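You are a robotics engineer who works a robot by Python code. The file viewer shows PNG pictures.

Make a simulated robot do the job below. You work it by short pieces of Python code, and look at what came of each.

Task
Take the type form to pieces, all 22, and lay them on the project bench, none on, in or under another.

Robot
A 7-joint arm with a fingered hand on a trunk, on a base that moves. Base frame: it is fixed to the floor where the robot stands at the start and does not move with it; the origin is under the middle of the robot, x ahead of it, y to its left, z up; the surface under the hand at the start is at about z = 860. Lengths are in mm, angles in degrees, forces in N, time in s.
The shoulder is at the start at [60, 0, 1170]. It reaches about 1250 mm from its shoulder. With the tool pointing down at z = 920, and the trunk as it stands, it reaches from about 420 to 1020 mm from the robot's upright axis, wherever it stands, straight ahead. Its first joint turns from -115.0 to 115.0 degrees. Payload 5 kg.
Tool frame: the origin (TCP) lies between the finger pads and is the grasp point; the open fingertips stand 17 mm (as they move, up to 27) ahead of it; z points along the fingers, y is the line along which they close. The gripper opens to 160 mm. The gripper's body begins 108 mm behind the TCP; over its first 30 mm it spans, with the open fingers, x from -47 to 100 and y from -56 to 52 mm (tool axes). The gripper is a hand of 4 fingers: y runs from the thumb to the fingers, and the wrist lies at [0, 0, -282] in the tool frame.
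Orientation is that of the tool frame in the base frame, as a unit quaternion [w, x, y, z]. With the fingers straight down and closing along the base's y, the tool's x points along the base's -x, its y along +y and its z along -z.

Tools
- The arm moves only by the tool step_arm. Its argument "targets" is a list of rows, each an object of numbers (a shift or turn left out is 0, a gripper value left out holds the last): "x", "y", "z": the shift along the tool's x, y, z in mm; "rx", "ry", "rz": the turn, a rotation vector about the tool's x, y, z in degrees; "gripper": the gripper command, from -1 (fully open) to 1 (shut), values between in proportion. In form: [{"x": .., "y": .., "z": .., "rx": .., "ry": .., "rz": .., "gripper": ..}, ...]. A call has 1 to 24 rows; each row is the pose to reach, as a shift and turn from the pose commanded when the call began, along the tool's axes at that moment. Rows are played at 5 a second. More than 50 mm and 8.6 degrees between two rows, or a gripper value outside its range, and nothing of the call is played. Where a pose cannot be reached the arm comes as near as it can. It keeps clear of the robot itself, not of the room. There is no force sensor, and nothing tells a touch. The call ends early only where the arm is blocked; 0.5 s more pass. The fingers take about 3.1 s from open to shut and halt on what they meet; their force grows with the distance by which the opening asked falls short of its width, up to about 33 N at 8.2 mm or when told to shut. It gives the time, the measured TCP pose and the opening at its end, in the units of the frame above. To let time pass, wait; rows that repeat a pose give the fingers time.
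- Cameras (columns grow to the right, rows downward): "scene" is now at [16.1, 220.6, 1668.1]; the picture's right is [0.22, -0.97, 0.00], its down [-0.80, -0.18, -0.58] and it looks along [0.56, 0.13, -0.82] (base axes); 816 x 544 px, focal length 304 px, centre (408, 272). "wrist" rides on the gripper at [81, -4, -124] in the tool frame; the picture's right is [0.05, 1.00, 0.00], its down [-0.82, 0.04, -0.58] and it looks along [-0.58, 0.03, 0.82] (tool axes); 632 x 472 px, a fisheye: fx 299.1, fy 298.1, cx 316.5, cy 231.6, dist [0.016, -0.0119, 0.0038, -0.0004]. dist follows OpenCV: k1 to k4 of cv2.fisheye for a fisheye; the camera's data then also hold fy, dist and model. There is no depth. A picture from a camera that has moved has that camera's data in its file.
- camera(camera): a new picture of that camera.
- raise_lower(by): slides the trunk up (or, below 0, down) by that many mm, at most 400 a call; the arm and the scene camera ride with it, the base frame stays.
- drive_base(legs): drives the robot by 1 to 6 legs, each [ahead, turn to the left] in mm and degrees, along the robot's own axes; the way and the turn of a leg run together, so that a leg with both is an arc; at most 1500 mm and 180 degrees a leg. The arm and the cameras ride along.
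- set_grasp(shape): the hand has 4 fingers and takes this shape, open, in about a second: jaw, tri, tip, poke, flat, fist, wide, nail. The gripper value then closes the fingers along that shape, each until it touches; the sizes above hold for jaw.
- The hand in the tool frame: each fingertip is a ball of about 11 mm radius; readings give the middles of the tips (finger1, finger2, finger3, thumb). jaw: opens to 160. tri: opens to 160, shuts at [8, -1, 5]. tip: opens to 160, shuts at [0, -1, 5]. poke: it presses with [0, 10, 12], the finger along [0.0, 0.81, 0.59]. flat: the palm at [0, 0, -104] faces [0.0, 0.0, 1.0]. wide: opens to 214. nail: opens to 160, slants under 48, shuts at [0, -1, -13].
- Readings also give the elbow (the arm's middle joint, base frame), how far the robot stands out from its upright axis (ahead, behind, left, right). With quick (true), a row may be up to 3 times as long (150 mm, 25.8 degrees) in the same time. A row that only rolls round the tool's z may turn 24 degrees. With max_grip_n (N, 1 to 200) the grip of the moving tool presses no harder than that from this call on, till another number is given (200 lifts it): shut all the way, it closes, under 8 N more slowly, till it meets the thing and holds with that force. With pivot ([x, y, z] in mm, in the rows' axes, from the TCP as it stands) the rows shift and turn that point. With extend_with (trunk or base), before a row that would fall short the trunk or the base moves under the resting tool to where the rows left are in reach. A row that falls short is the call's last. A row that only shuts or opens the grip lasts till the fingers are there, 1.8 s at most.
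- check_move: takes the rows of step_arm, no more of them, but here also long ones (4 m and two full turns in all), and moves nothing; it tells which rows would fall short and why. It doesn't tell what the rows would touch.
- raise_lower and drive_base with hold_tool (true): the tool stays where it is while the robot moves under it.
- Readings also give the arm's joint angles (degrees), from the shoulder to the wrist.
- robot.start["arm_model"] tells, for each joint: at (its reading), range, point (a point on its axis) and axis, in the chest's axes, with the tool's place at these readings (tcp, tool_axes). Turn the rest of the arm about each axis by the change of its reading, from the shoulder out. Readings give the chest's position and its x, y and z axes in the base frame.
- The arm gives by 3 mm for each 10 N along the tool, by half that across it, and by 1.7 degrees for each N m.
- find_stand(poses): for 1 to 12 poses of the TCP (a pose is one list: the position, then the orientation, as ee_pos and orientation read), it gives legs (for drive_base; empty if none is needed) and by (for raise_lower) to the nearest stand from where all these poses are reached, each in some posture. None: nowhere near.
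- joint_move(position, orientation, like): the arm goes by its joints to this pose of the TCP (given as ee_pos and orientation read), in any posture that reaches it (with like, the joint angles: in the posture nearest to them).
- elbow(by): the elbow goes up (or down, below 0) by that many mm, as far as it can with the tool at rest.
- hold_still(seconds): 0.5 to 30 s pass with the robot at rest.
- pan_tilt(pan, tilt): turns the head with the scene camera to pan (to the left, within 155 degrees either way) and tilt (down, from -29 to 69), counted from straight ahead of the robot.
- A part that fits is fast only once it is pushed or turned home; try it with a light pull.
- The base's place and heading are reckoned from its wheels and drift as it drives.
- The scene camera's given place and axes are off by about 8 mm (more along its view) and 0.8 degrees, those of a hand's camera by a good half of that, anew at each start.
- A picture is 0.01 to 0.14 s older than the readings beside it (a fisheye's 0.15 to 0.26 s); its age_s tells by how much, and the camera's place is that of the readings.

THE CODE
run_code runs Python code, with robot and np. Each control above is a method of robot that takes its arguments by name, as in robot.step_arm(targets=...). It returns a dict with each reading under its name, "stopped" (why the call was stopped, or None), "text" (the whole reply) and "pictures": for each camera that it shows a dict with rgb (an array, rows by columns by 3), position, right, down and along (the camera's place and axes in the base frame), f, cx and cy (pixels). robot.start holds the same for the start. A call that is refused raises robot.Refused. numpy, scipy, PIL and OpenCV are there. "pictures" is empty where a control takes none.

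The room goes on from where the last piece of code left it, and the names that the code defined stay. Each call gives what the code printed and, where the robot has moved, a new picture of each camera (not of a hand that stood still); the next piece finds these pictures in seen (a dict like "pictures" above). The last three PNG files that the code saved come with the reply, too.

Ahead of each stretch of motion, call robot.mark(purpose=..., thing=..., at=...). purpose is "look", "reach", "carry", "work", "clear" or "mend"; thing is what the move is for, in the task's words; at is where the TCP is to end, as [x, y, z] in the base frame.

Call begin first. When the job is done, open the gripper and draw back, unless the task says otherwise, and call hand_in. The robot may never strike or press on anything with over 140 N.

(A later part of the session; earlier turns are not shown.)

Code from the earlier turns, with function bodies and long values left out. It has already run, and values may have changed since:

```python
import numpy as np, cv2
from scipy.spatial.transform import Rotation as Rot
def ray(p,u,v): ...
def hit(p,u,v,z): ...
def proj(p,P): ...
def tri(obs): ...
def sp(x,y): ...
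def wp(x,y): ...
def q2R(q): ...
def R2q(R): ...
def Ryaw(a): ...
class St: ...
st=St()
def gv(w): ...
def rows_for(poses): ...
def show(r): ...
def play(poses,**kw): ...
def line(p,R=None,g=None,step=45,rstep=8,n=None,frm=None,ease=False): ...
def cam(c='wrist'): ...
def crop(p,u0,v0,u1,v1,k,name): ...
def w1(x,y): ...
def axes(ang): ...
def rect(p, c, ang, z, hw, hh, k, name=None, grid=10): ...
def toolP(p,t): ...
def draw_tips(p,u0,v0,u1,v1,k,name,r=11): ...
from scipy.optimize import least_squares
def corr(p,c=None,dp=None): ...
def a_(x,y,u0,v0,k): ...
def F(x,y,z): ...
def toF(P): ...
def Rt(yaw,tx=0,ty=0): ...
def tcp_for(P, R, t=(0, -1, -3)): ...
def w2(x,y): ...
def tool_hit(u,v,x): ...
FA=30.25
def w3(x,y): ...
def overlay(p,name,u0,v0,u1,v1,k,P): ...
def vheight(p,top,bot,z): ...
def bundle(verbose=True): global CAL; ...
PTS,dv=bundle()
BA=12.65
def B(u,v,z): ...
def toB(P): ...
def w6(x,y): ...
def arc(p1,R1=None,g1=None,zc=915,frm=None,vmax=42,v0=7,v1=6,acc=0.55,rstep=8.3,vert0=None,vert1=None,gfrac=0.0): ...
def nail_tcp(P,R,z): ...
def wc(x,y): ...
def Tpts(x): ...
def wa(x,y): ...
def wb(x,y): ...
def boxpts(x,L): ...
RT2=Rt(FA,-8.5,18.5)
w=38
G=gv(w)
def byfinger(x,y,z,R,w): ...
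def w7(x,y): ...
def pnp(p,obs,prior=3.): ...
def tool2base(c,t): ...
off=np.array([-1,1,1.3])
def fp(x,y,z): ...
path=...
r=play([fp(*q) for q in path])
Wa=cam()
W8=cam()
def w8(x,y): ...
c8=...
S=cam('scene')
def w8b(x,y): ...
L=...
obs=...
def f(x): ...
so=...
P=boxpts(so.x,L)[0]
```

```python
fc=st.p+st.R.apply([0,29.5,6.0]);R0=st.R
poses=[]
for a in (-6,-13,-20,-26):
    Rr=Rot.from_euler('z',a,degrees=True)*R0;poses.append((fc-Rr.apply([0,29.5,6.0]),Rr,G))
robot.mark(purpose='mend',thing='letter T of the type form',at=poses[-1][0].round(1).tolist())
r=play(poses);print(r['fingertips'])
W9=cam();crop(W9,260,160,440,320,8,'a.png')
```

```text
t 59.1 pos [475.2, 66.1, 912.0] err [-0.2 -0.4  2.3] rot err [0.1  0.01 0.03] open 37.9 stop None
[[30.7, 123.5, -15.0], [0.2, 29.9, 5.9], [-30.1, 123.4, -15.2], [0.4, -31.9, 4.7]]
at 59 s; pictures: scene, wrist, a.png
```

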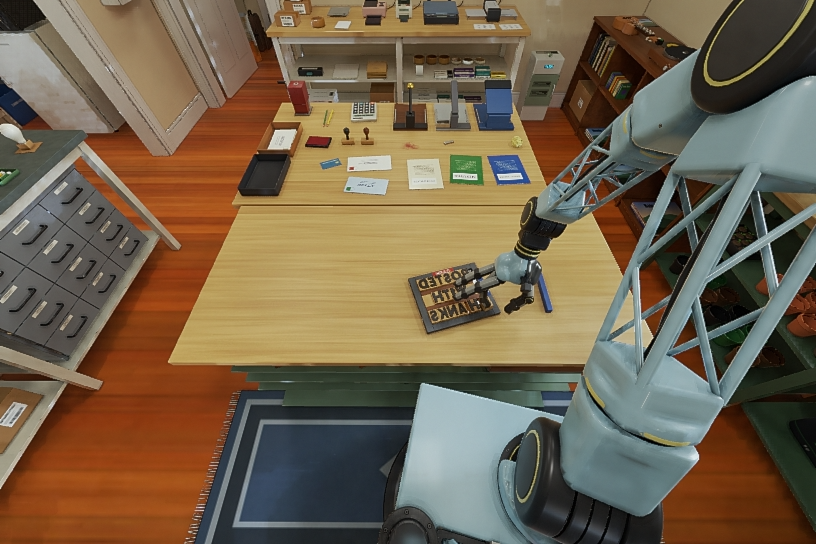

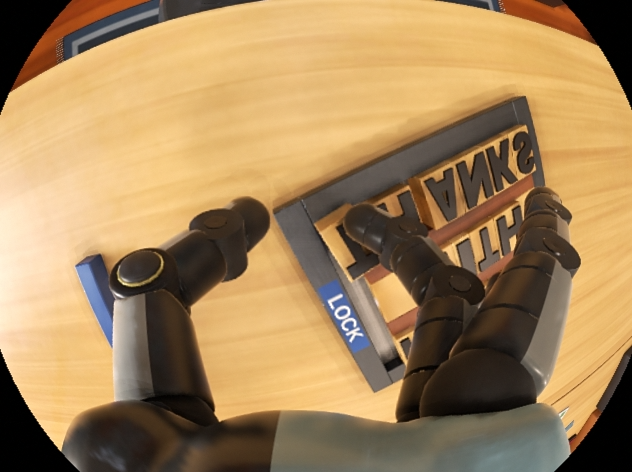

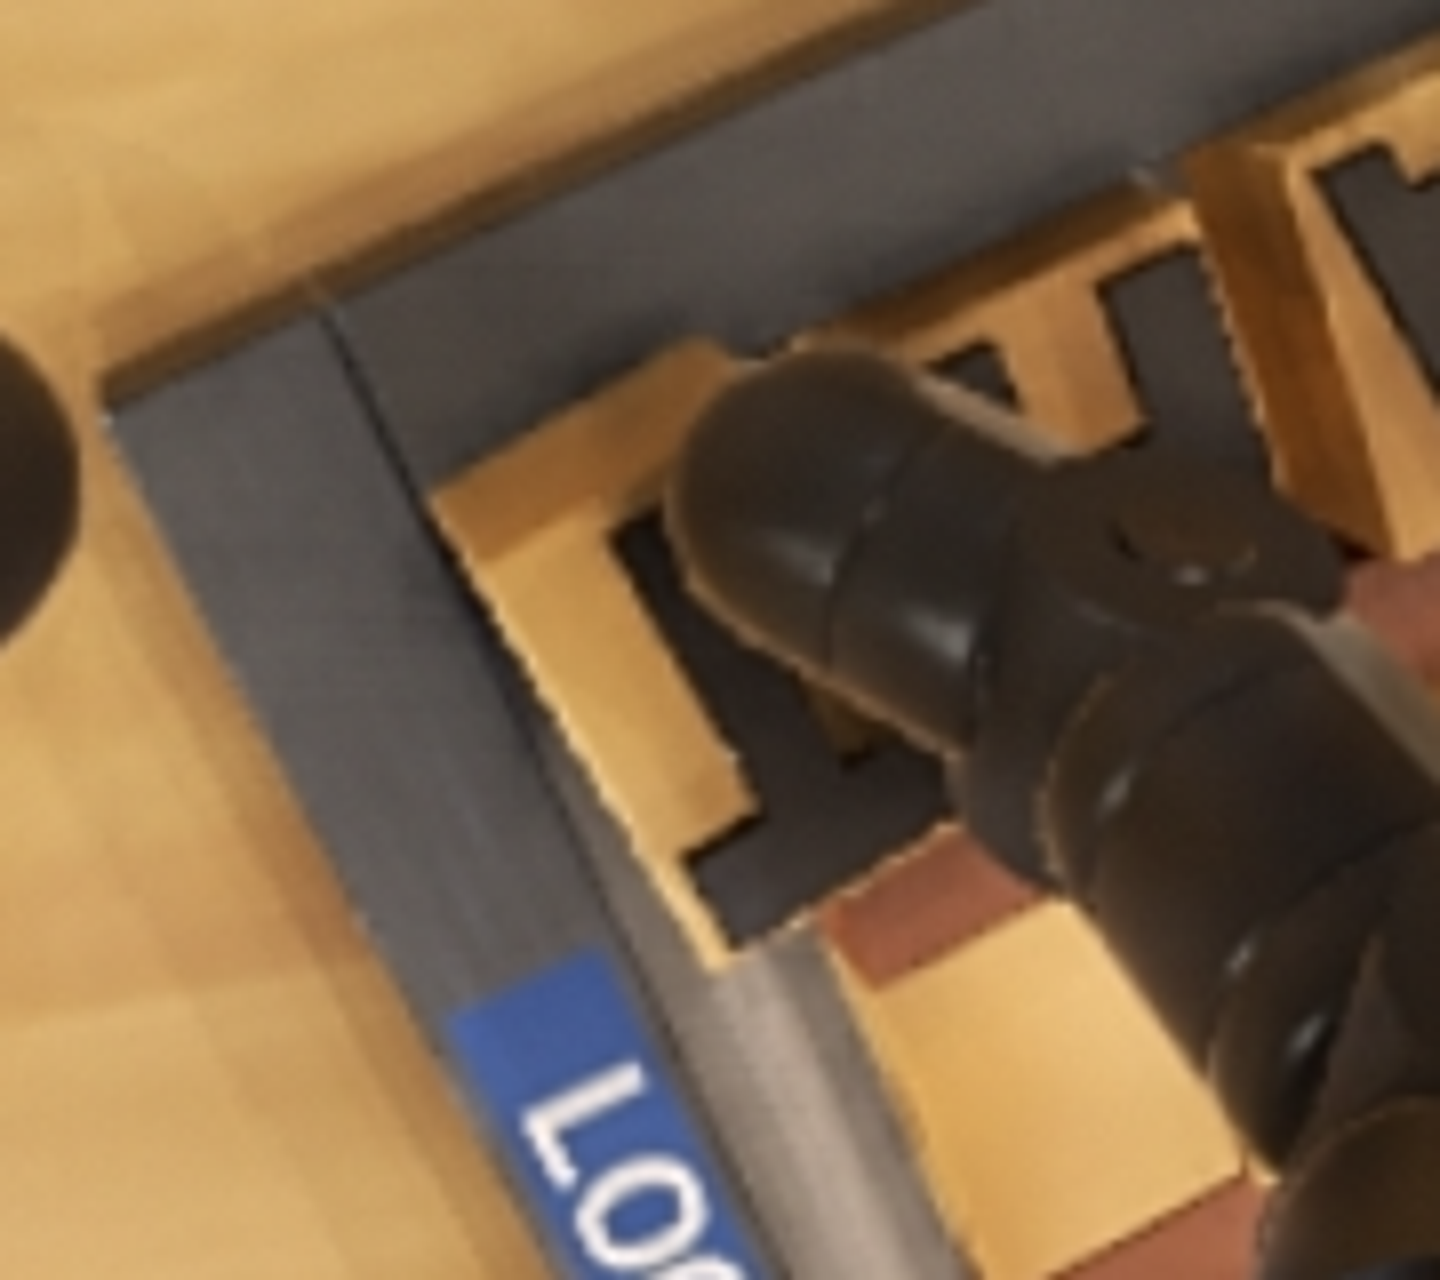

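```python
def w9(x,y): return a_(x,y,260,160,8)
c9,x9=pnp(W9,[(PTS['ch_nr'],w9(105,420)),(PTS['j_nr'],w9(328,313)),(PTS['lab1'],w9(447,1015)),(PTS['lab2'],w9(597,948)),(PTS['q3'],w9(880,993)),(PTS['q4'],w9(1000,1295)),(PTS['ch_fr'],(373.5,391.5)),(PTS['ch_nl'],(525.5,96.5))])
for nm,a,b in [('obl',(312,284),(428,497)),('obH',(700,226),(697,337)),('otl',(370,338),(478,563)),('itl',(437,978),(717,975)),('stem',(533,362),(612,535)),('cb il',(468,945),(733,948)),('cb ol',(455,812),(682,862)),('in',(575,793),(760,818))]:
    X,e=tri([(c8,*w8b(*a)),(c9,*w9(*b))]);print(nm,toF(X).round(1),e)
L9=np.array([[-20,-13.1,-10.2],[-20,13.1,-10.2],[-20,-13.1,10.2],[20,-13.1,10.2],[-17.6,-3.6,12.4],[17.6,-10.9,12.4],[9,-10.9,12.4],[9,-3.6,12.4],[9,3.6,12.4]])
obs9=np.array([w9(*v) for v in [(428,497),(697,337),(478,563),(717,975),(612,537),(733,948),(682,862),(760,818),(842,768)]])
def f(x): return np.concatenate([(proj(c8,boxpts(x,L)[0])-obs).ravel(),(proj(c9,boxpts(x,L9)[0])-obs9).ravel()])/.6
so=least_squares(f,[-55.6,-70,885,8,0,0],loss='soft_l1');print(so.x.round(1),np.abs(so.fun).max())
print(toF(boxpts(so.x,L)[0]).round(1))
for t in r['fingertips'][1::2]: print(toF(tool2base(c9,t)).round(1))
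```

```text
shift [ 1.92  0.06  1.35 -0.13 -0.02 -0.83] rms 1.61
obl [-76.1 -91.7 871.8] [array([-0.5, -0.7]), array([0.7, 0.4])]
obH [-79.6 -66.7 875.4] [array([-0.1, -0.1]), array([0.1, 0. ])]
otl [-77.3 -91.3 894.3] [array([0.1, 0.1]), array([-0.1, -0.1])]
itl [-40.8 -88.7 901.2] [array([-0.5, -0.7]), array([0.7, 0.5])]
stem [-75.7 -82.  896.5] [array([0.6, 0.7]), array([-0.8, -0.4])]
cb il [-42.8 -86.9 901.8] [array([-0.3, -0.4]), array([0.4, 0.2])]
cb ol [-50.7 -87.5 900.5] [array([-0.2, -0.3]), array([0.3, 0.2])]
in [-52.6 -81.1 903.5] [array([-0.2, -0.3]), array([0.3, 0.2])]
[-58.5 -77.  884.7   5.1  -1.5  -0.9] 2.557002218855284
[[-77.  -92.  874.2]
 [-79.3 -65.9 873.8]
 [-77.6 -91.7 894.6]
 [-37.7 -88.2 895.6]
 [-40.  -62.1 895.2]
 [-37.2 -88.4 875.2]
 [-76.1 -82.  896.7]
 [-40.4 -86.2 897.7]
 [-42.3 -64.4 897.4]
 [-48.9 -86.9 897.5]
 [-50.9 -65.2 897.2]
 [-49.6 -79.6 897.4]
 [-50.2 -72.5 897.3]]
[-76.5 -68.9 912. ]
[-105.1 -123.2  904.7]
at 59 s; pictures: none, as the robot has not moved
```

```python
p0=st.p.copy();d=F(-5.5,-18,0)-F(0,0,0)
robot.mark(purpose='mend',thing='letter T of the type form',at=(p0+d).round(1).tolist())
r=play([(p0+d*t,st.R,G) for t in (.15,.35,.57,.8,1)]);print(r['fingertips'])
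W10=cam();crop(W10,260,160,440,320,8,'a.png')
```

```text
t 60.8 pos [479.3, 49.5, 912.1] err [-0.5  1.3  2.4] rot err [0.58 0.15 0.08] open 37.5 stop None
[[30.7, 123.5, -15.0], [-0.4, 29.7, 7.1], [-30.1, 123.4, -15.2], [0.4, -31.9, 4.7]]
at 61 s; pictures: scene, wrist, a.png
```

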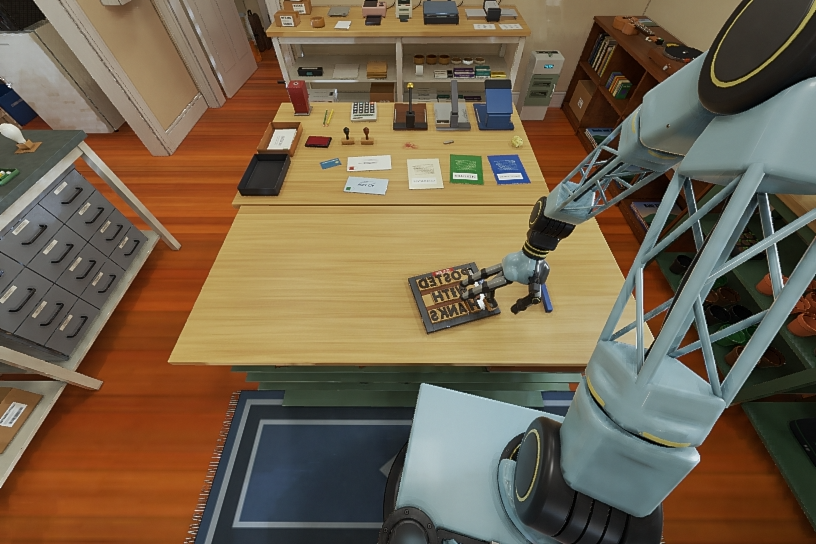

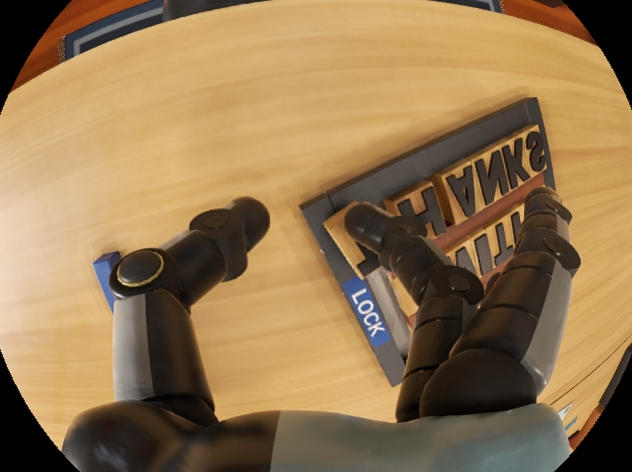

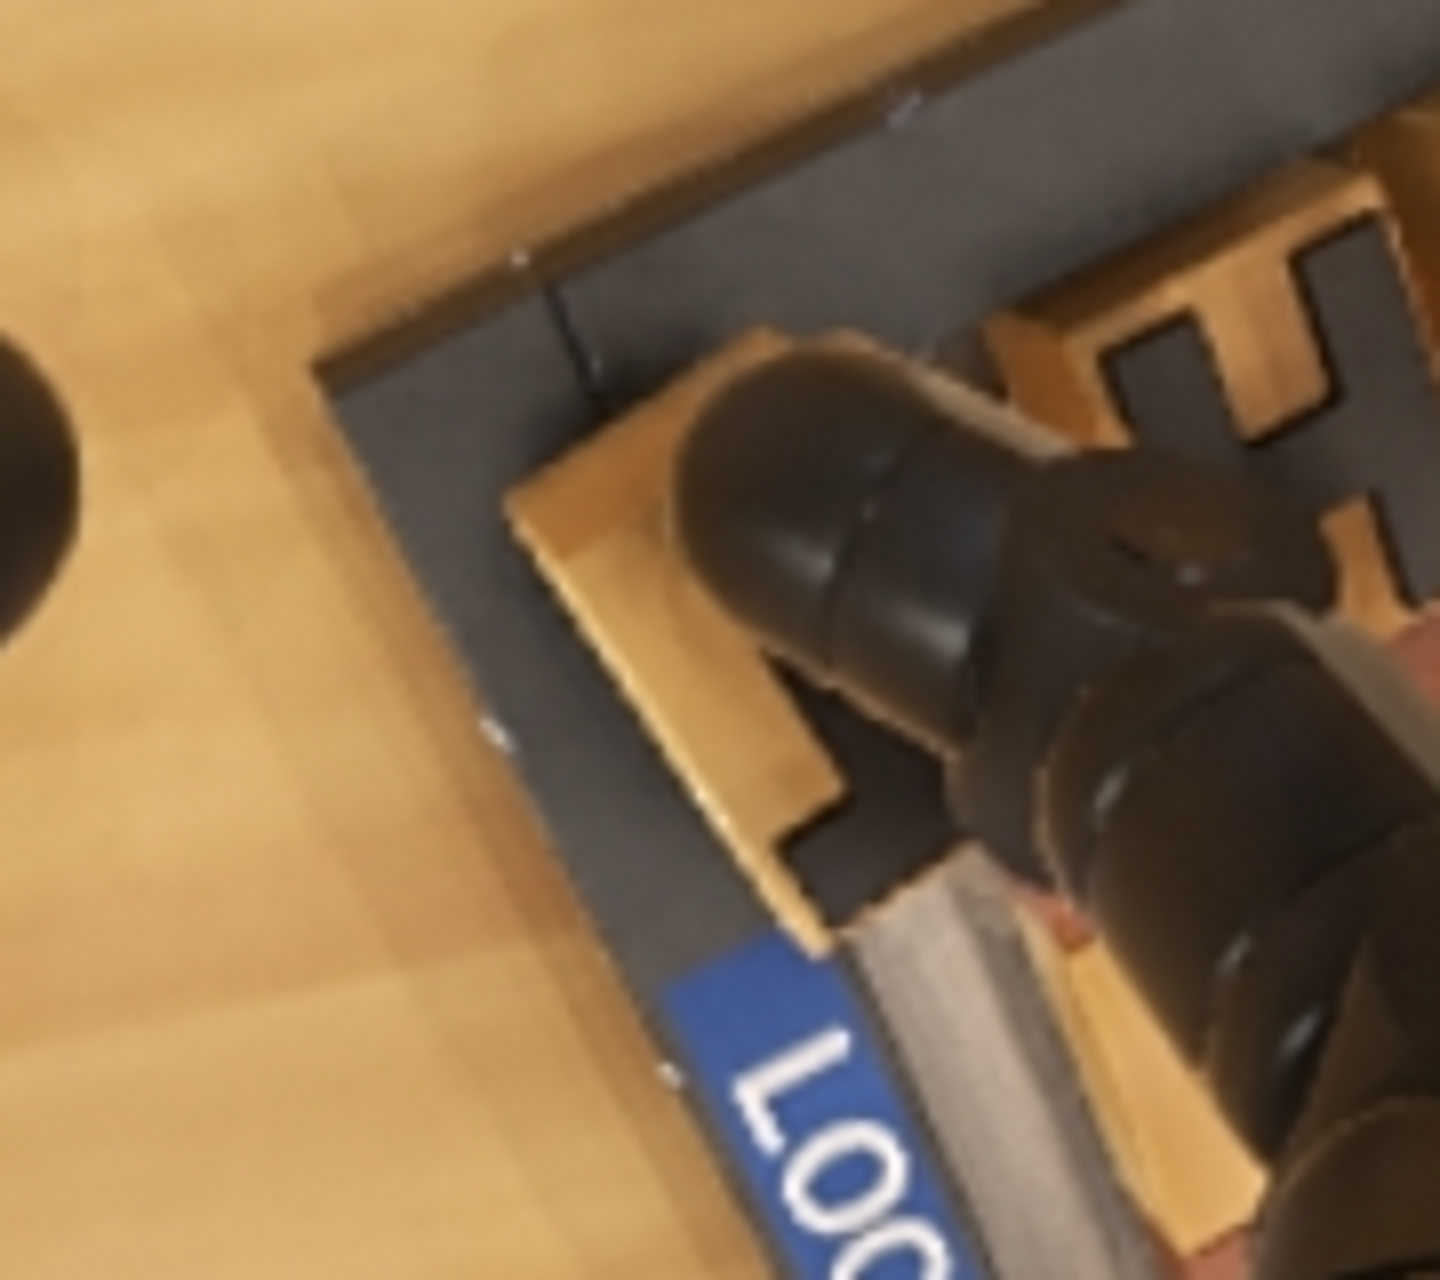

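```python
c10,x10=pnp(W10,[(PTS['ch_nr'],w9(333,402)),(PTS['j_nr'],w9(548,288)),(PTS['lab1'],w9(662,990)),(PTS['ch_fr'],(391.5,386)),(PTS['ch_nl'],(537,97.5))])
L10=np.array([[-20,-13.1,-10.2],[-20,13.1,-10.2],[-20,-13.1,10.2],[20,-13.1,10.2],[17.6,-10.9,12.4],[9,-10.9,12.4],[9,-3.6,12.4]])
obs10=np.array([w9(*v) for v in [(503,500),(757,328),(556,560),(822,958),(830,930),(775,845),(848,795)]])
def f(x): return np.concatenate([(proj(c10,boxpts(x,L10)[0])-obs10).ravel()/.6,[(x[2]-885)/.7,x[4]/1.5,x[5]/1.]])
so=least_squares(f,[-60,-88,885,8,0,0],loss='soft_l1');print(so.x.round(1),so.fun.round(1))
print(toF(boxpts(so.x,np.array([[a,b,-10.2] for a in(-20,20) for b in(-13.1,13.1)]))[0]).round(1))
print(toF(hit(c10,*w9(1058,335),883.5)),toF(hit(c10,*w9(1382,180),883.5)))
```

```text
shift [ 1.11  1.22 -0.11 -0.18 -0.02 -0.31] rms 1.06
[-6.320e+01 -8.820e+01  8.843e+02  7.200e+00 -1.900e+00 -7.000e-01] [-0.8 -0.1  1.3 -1.6 -1.3  0.2 -1.6 -0.1  0.2  0.1  0.6  0.9  1.7  0.1
 -1.  -1.3 -0.7]
[[ -81.  -103.8  873.6]
 [ -84.3  -77.8  873.3]
 [ -41.4  -98.8  874.9]
 [ -44.6  -72.8  874.6]]
[-75.12936586 -57.95591526 883.5       ] [-74.00831076 -25.62858215 883.5       ]
at 61 s; pictures: none, as the robot has not moved
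```

```python
RT3=Rt(FA+7,-2.4);w=38;G=gv(w)
def fp3(x,y,z,w=38,g=None): return (byfinger(x,y,z,RT3,w),RT3,gv(w) if g is None else g)
robot.mark(purpose='mend',thing='letter T of the type form',at=fp3(-66,-69,890.5)[0].round(1).tolist())
a=[(st.p+[0,0,6],st.R,G),(st.p+[0,0,14],st.R,G)]
b=line(fp3(-67,-58.5,920)[0],RT3,frm=a[-1],rstep=8)
r=play(a+b+[fp3(-67,-58.5,912)]);print(r['fingertips'])
W11=cam();crop(W11,220,110,440,310,6.5,'a.png')
```

```text
t 63.1 pos [494.5, 89.5, 918.0] err [-0.7  1.   0.9] rot err [-0.07 -0.1  -0.16] open 37.8 stop None
[[30.7, 123.5, -15.0], [0.3, 28.6, 6.1], [-30.1, 123.4, -15.2], [0.4, -31.9, 4.7]]
at 63 s; pictures: scene, wrist, a.png
```

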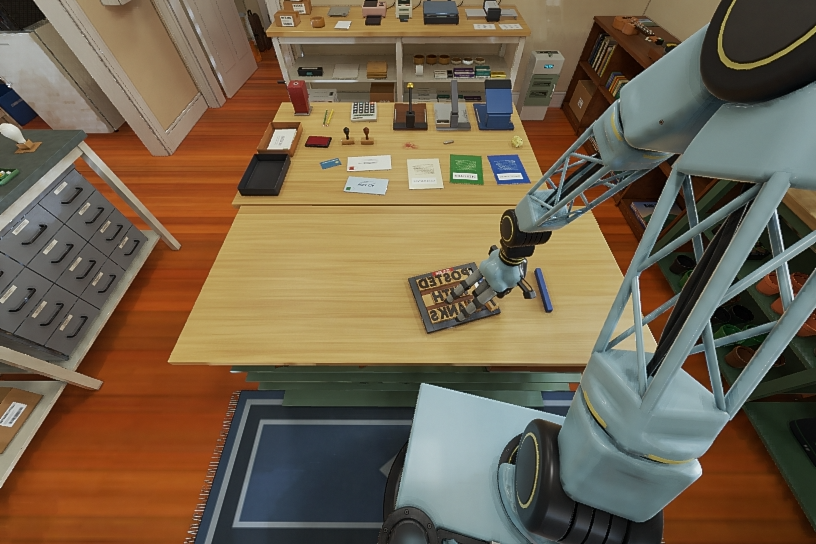

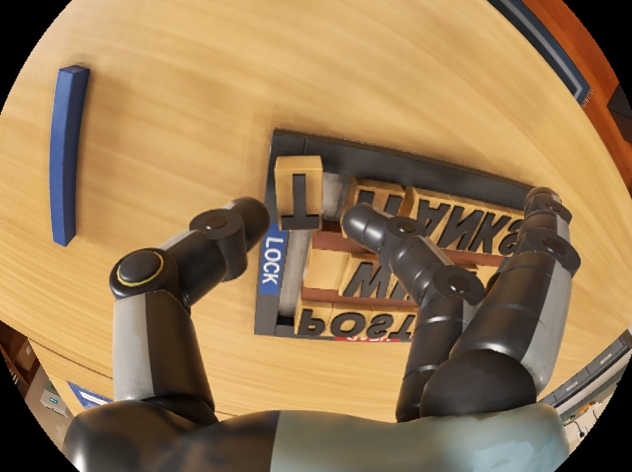

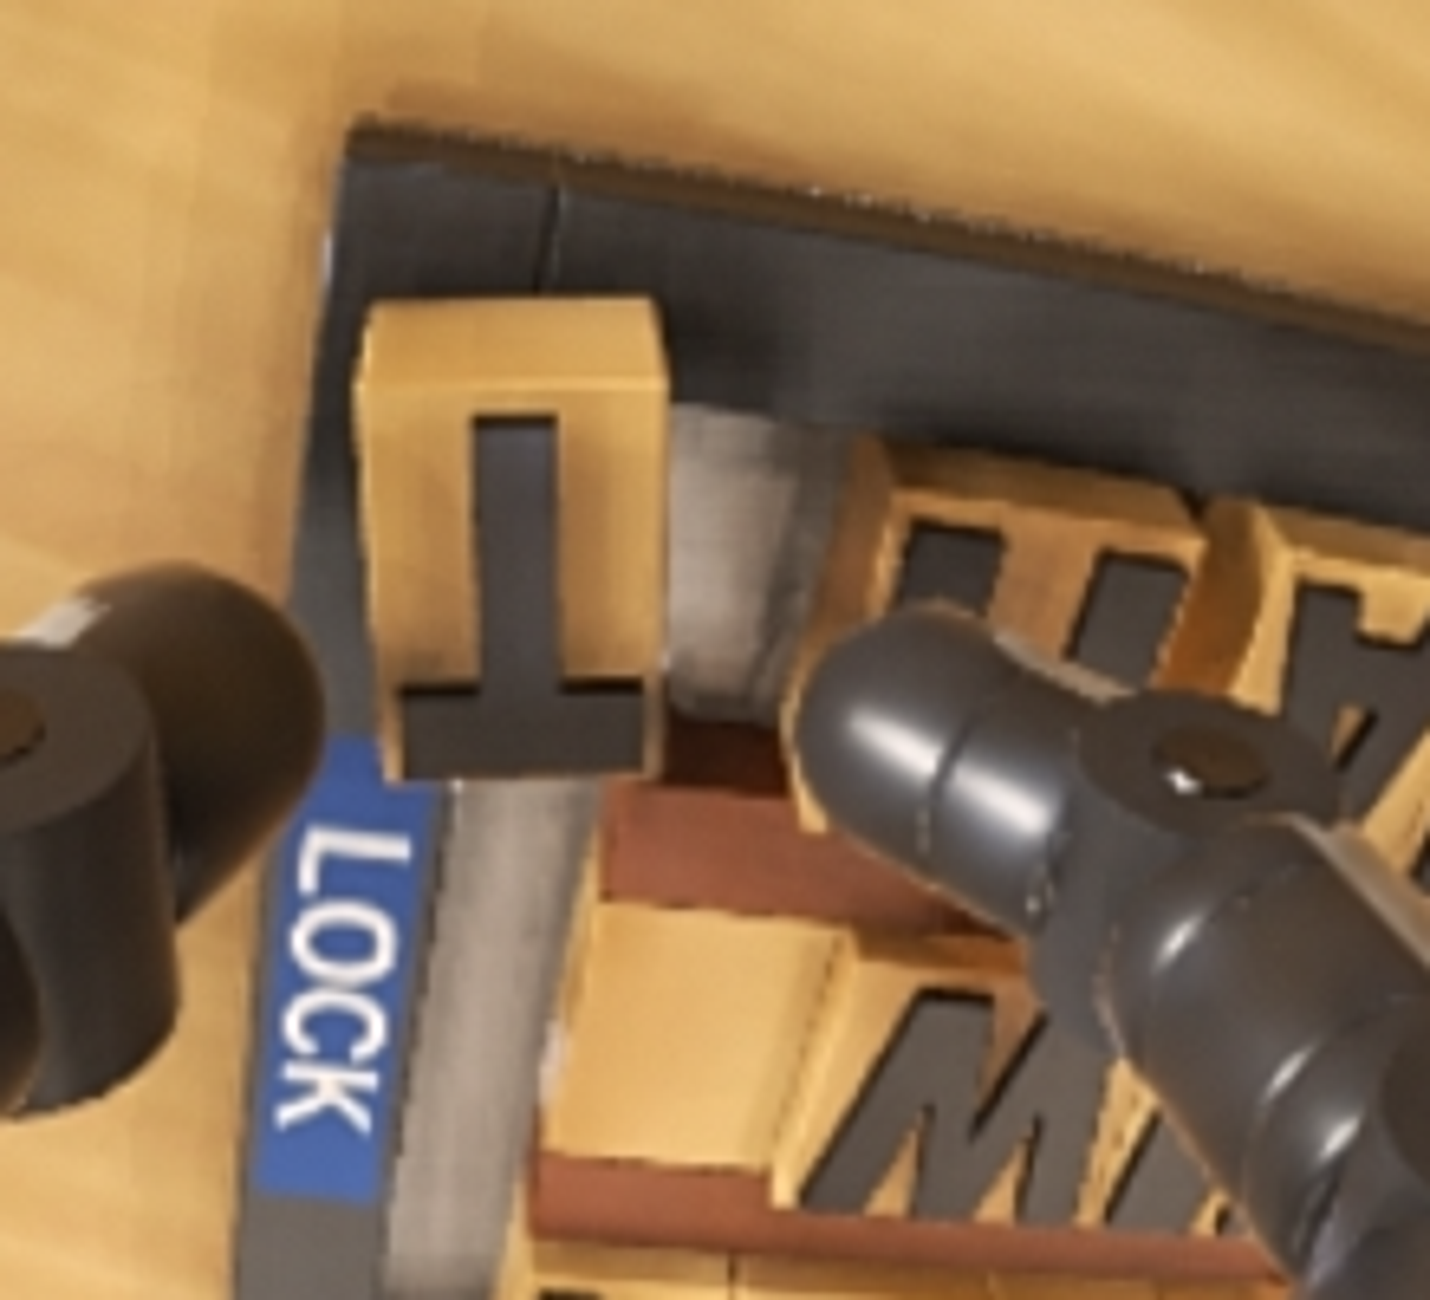

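```python
def w11(x,y): return a_(x,y,220,110,6.5)
c11=corr(W11)
C=[toF(hit(c11,*w11(*uv),895.4)) for uv in [(357,385),(668,382),(660,778),(388,782)]];print(np.round(C,1),np.mean(C,0))
for nm,uv,z in [('H',(888,487),883.5),('ch_nr',(345,160),875),('j',(560,185),875),('q3',(600,902),878.2),('q4',(540,1152),878.2)]: print(nm,toF(hit(c11,*w11(*uv),z)).round(1))
for t in r['fingertips'][1::2]: print(toF(tool2base(c11,t)).round(1))
```

```text
[[ -84.3 -106.5  895.4]
 [ -88.3  -81.1  895.4]
 [ -49.   -74.6  895.4]
 [ -45.   -99.6  895.4]] [-66.62604464 -90.47832468 895.4       ]
H [-76.4 -57.4 883.5]
ch_nr [ -97.4 -110.7  875. ]
j [-97.7 -91.4 875. ]
q3 [-20.5 -75.  878.2]
q4 [ 18.8 -75.9 878.2]
[-68.6 -57.8 912.6]
[ -61.4 -117.9  911.5]
at 63 s; pictures: none, as the robot has not moved
```

```python
RT3=Rt(FA+9,-2.4)
o=np.array([1.3,-0.7,-0.6])
ps=[fp3(*(np.array(q)+o)) for q in [(-68.8,-61,904),(-68.6,-64,897),(-68.2,-67,892.5),(-68,-68,891)]]
pg=ps[-1][0]
r=play(ps+[(pg,RT3,1)],max_grip_n=6);print(r['fingertips'])
Wa=cam();crop(Wa,220,130,420,290,7,'a.png')
robot.mark(purpose='carry',thing='letter T of the type form',at=B(480,-110,882).tolist())
r=play([(pg+[0,0,dz],RT3,1) for dz in (4,10)]+[(pg+[3,-10,15],RT3,1)]);print(r['fingertips'])
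Wb=cam();crop(Wb,220,130,420,290,7,'b.png')
```

```text
t 65.6 pos [501.2, 80.3, 896.2] err [-0.2 -0.2  0.7] rot err [-0.22  0.04 -0.09] open 22.1 stop None
[[30.2, 114.3, -5.8], [0.4, 20.9, 6.4], [-29.7, 114.3, -7.1], [0.0, -23.5, 4.1]]
t 66.7 pos [504.2, 71.4, 911.2] err [-0.2  0.9  0.7] rot err [ 0.1   0.16 -0.2 ] open 22.3 stop None
[[30.3, 93.8, 5.1], [0.4, 20.9, 6.4], [-30.0, 95.2, 4.1], [-0.6, -23.4, 3.6]]
at 67 s; pictures: scene, wrist, a.png, b.png
```

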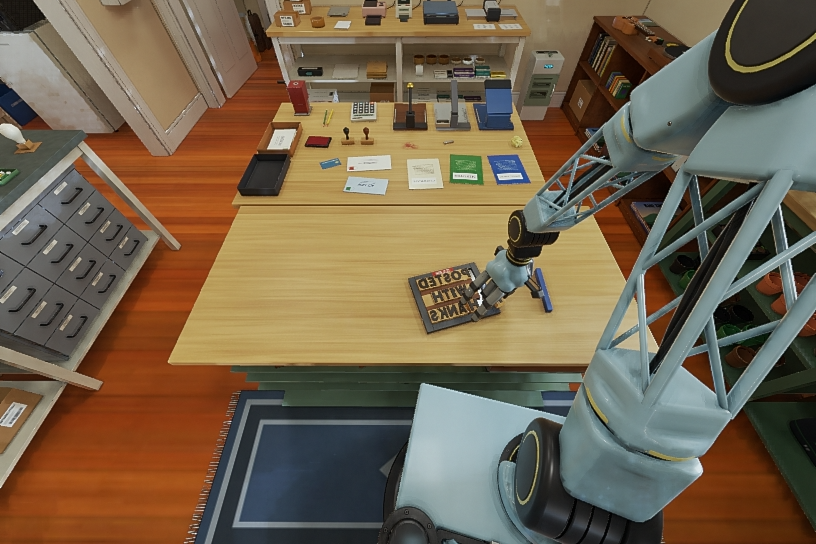

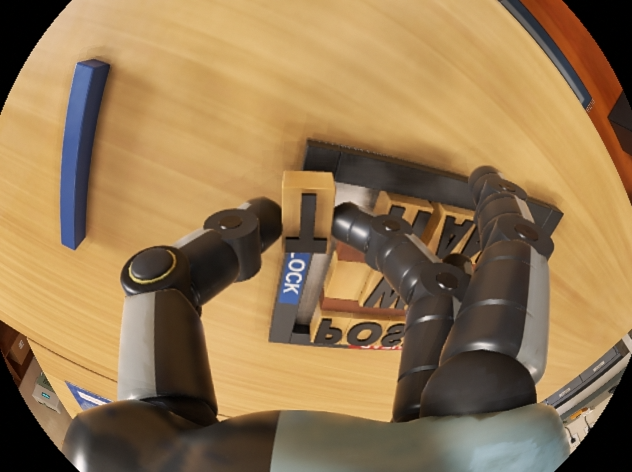

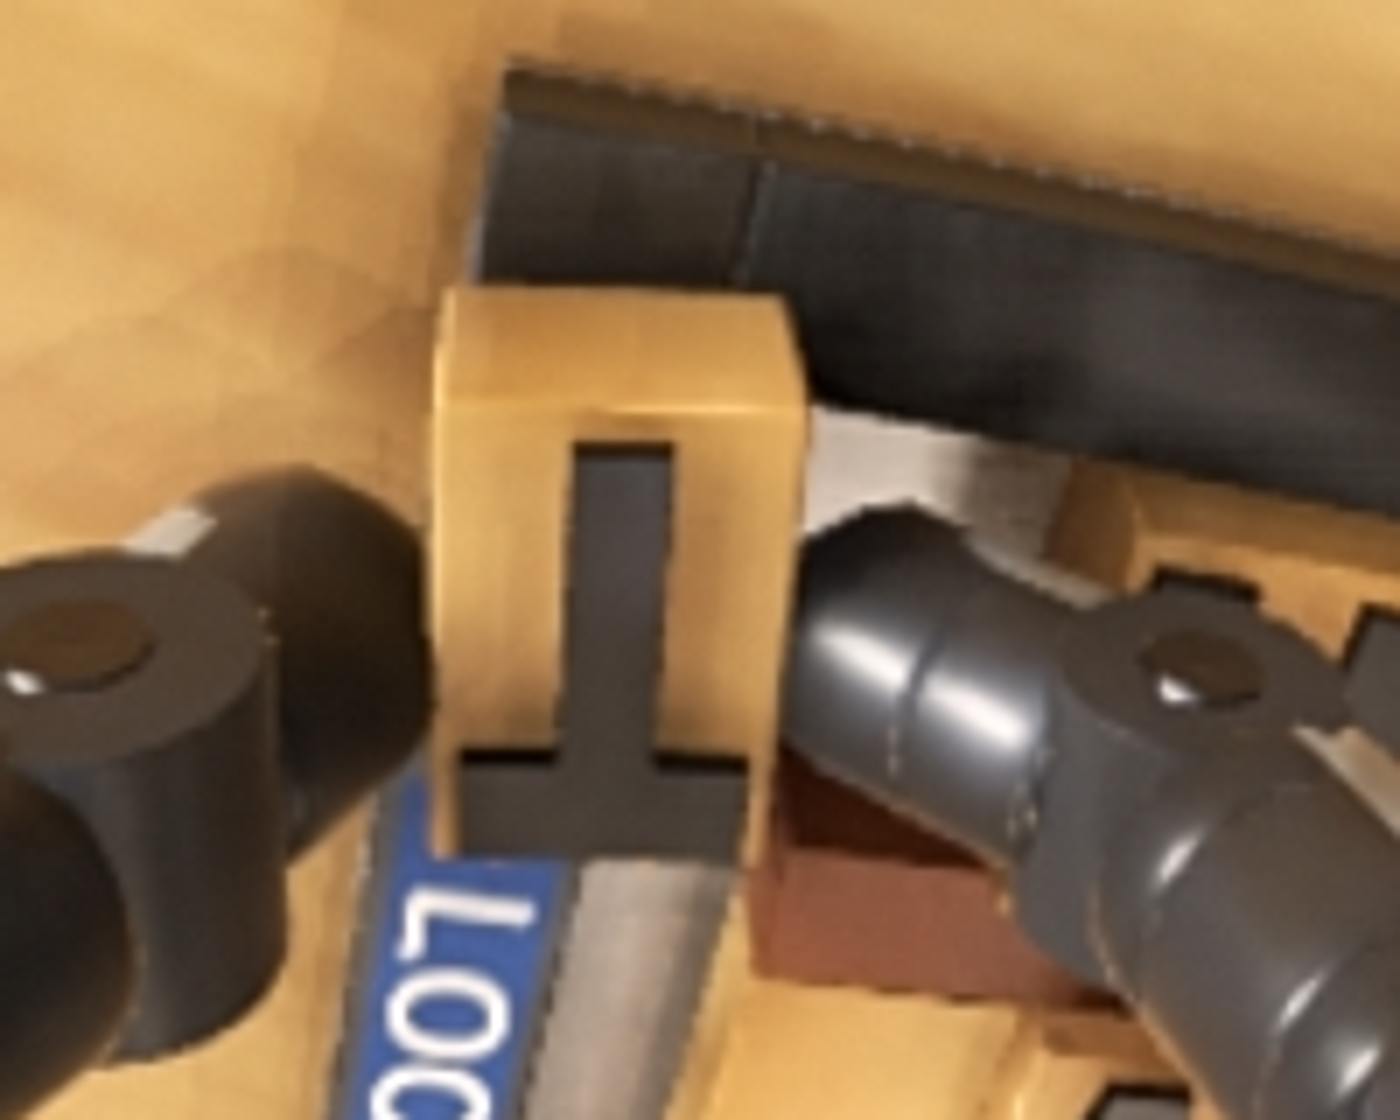

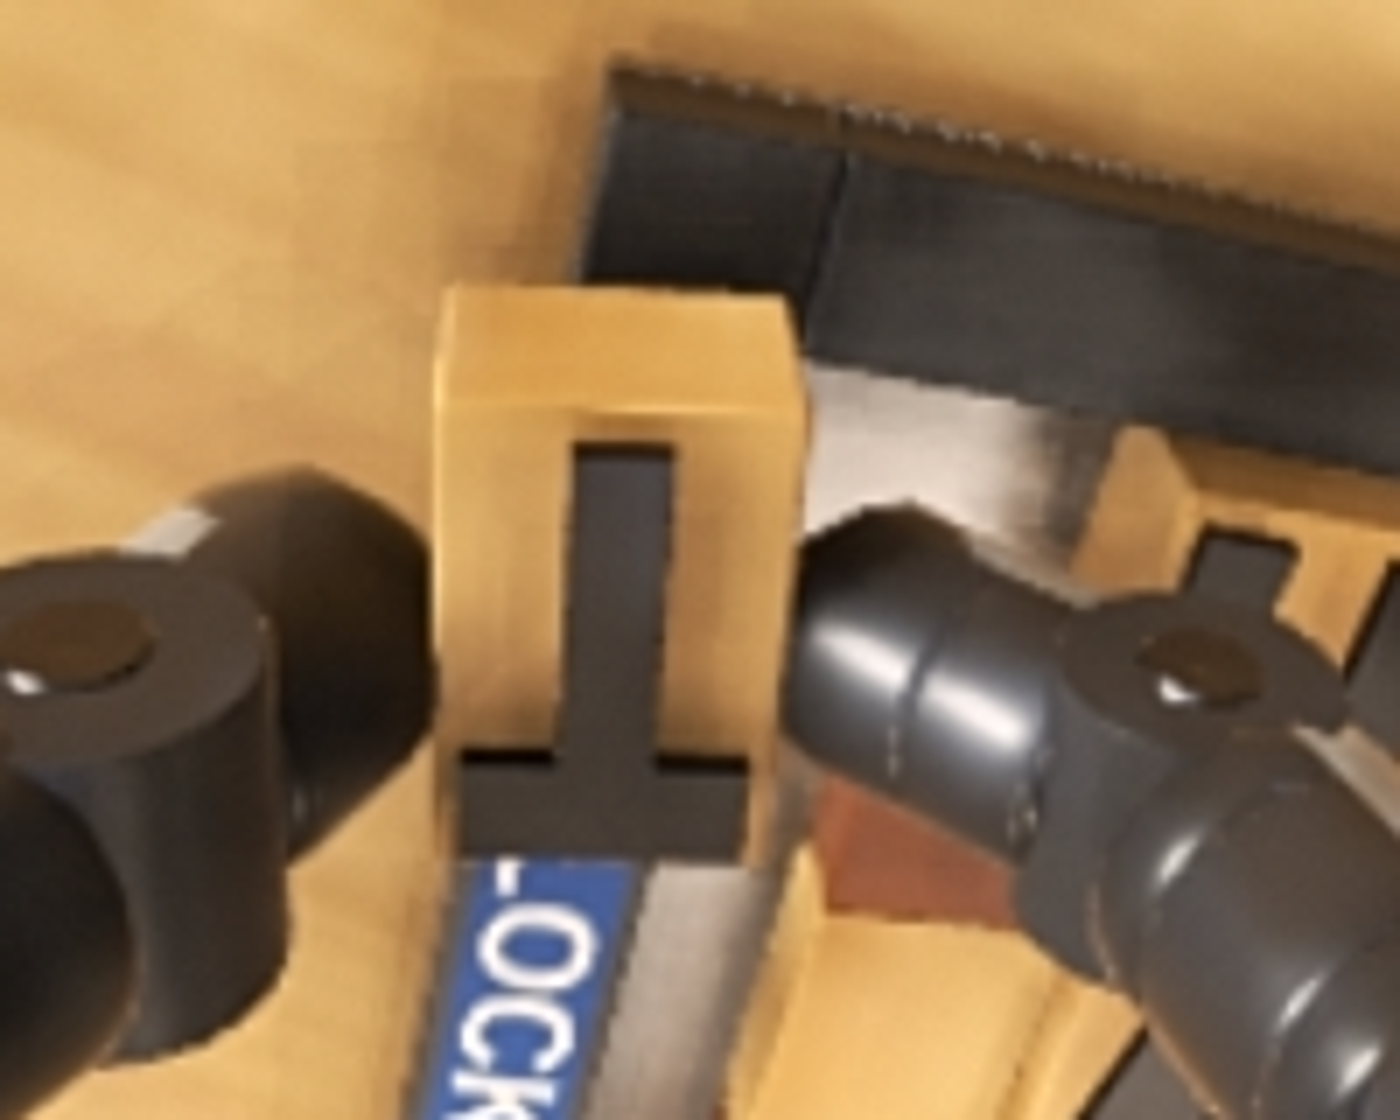

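```python
Rp=Rt(BA,-2.4);q=B(432,-158,881.5)
robot.mark(purpose='carry',thing='letter T of the type form',at=q.round(1).tolist())
a=arc(q,Rp,1,zc=914,v0=14,v1=5,vmax=36);print(len(a))
print(robot.check_move(targets=rows_for(a))['text'])
r=play(a);print(r['joint angles'])
Wa=cam();crop(Wa,220,130,420,290,5,'a.png')
```

```text
8
every row is in reach
fingertips at the last pose, as now bent (base frame): [[406.0, 26.0, 881.0], [452.0, -38.0, 877.0], [465.0, 41.0, 882.0], [461.0, -81.0, 877.0]]
t 68.7 pos [454.9, -58.5, 882.0] err [-1.2  1.1  0.5] rot err [-0.09 -0.05  0.09] open 22.3 stop None
[18.3, 26.7, 9.2, 140.8, -8.6, 13.8, -104.3]
at 69 s; pictures: scene, wrist, a.png
```

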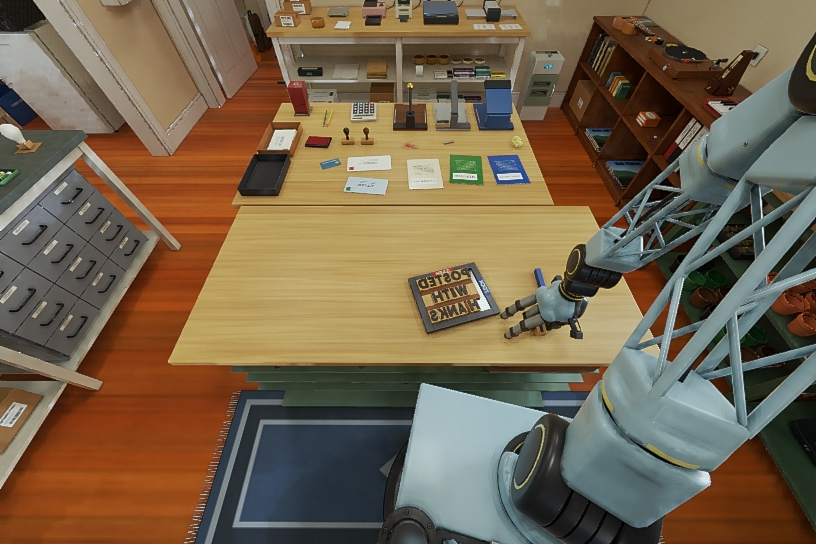

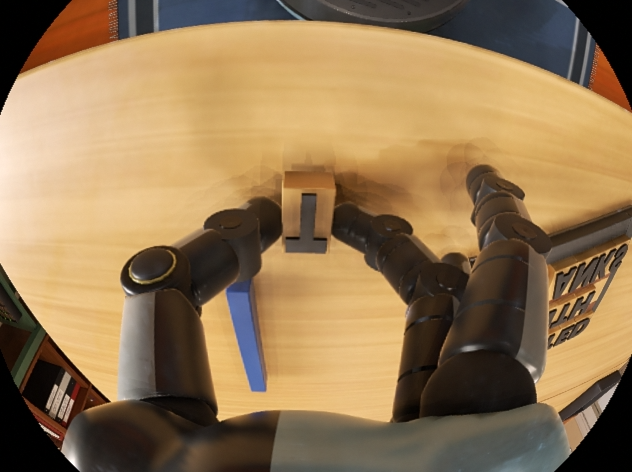

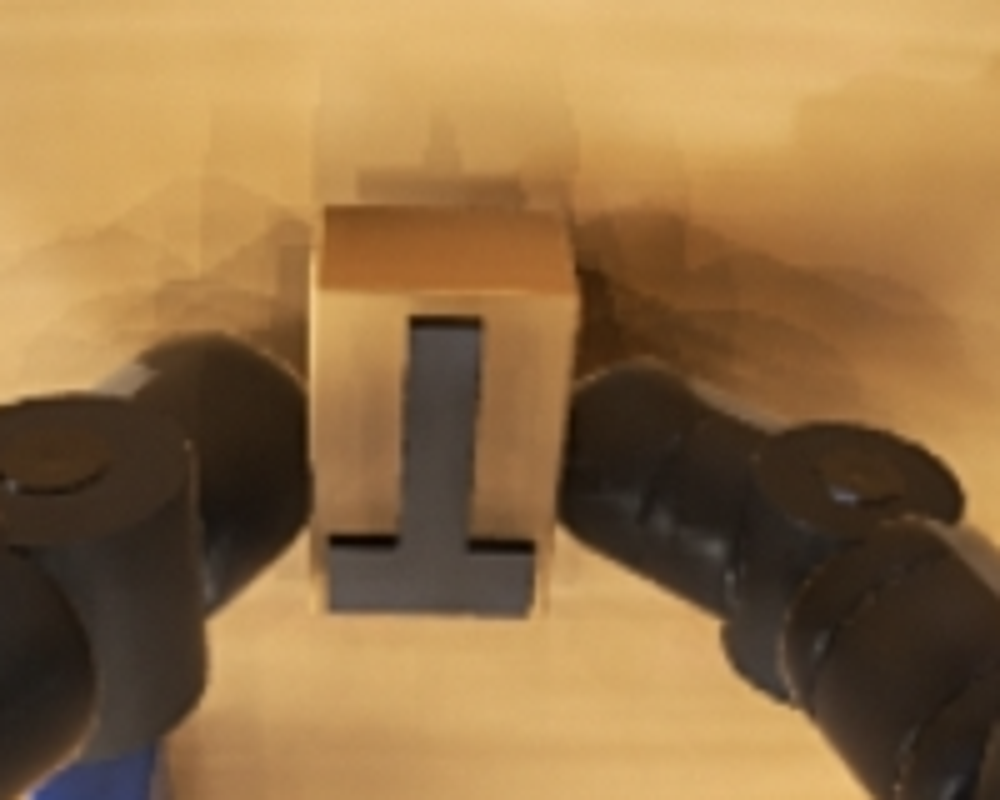

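```python
RY=Rt(FA,-2.4)
def fy(x,y,z,w,g=None): return (byfinger(x,y,z,RY,w),RY,gv(w) if g is None else g)
q=st.p+[0,0,-1]
robot.mark(purpose='clear',thing='letter T of the type form',at=(q+[0,0,35]).round(1).tolist())
r=play([(q,st.R,1),(q,st.R,gv(42))])
robot.mark(purpose='reach',thing='letter H of the type form',at=fy(-55.4,-23,897,44)[0].round(1).tolist())
a=arc(fy(-54.5,-23.5,906,44)[0],RY,gv(44),zc=922,vert0=24,vert1=1,v0=12,v1=10);print(len(a))
r=play(a);print(r['fingertips'])
Wa=cam();draw_tips(corr(Wa),220,110,440,310,6.5,'a.png')
ca=corr(Wa)
rect(ca,F(-55,-45,0),FA,883.5,60,45,10,'b.png');
for t in ([0,32.2,6.3],[0,-34.8,4.2]): print(toF(tool2base(ca,t)).round(1))
```

```text
t 70.5 pos [455.3, -59.3, 881.6] err [-0.8  0.3  1.1] rot err [-0.09 -0.05  0.09] open 41.4 stop None
8
t 72.6 pos [486.5, 121.6, 910.7] err [-0.4  1.1 -0.2] rot err [ 0.12  0.34 -0.23] open 42.7 stop None
[[30.1, 124.2, -15.0], [0.0, 32.3, 6.2], [-29.7, 120.3, -11.5], [-0.7, -34.1, 4.4]]
[-55.3 -21.9 906.2]
[-55.5 -88.9 905.3]
at 73 s; pictures: scene, wrist, a.png, b.png
```

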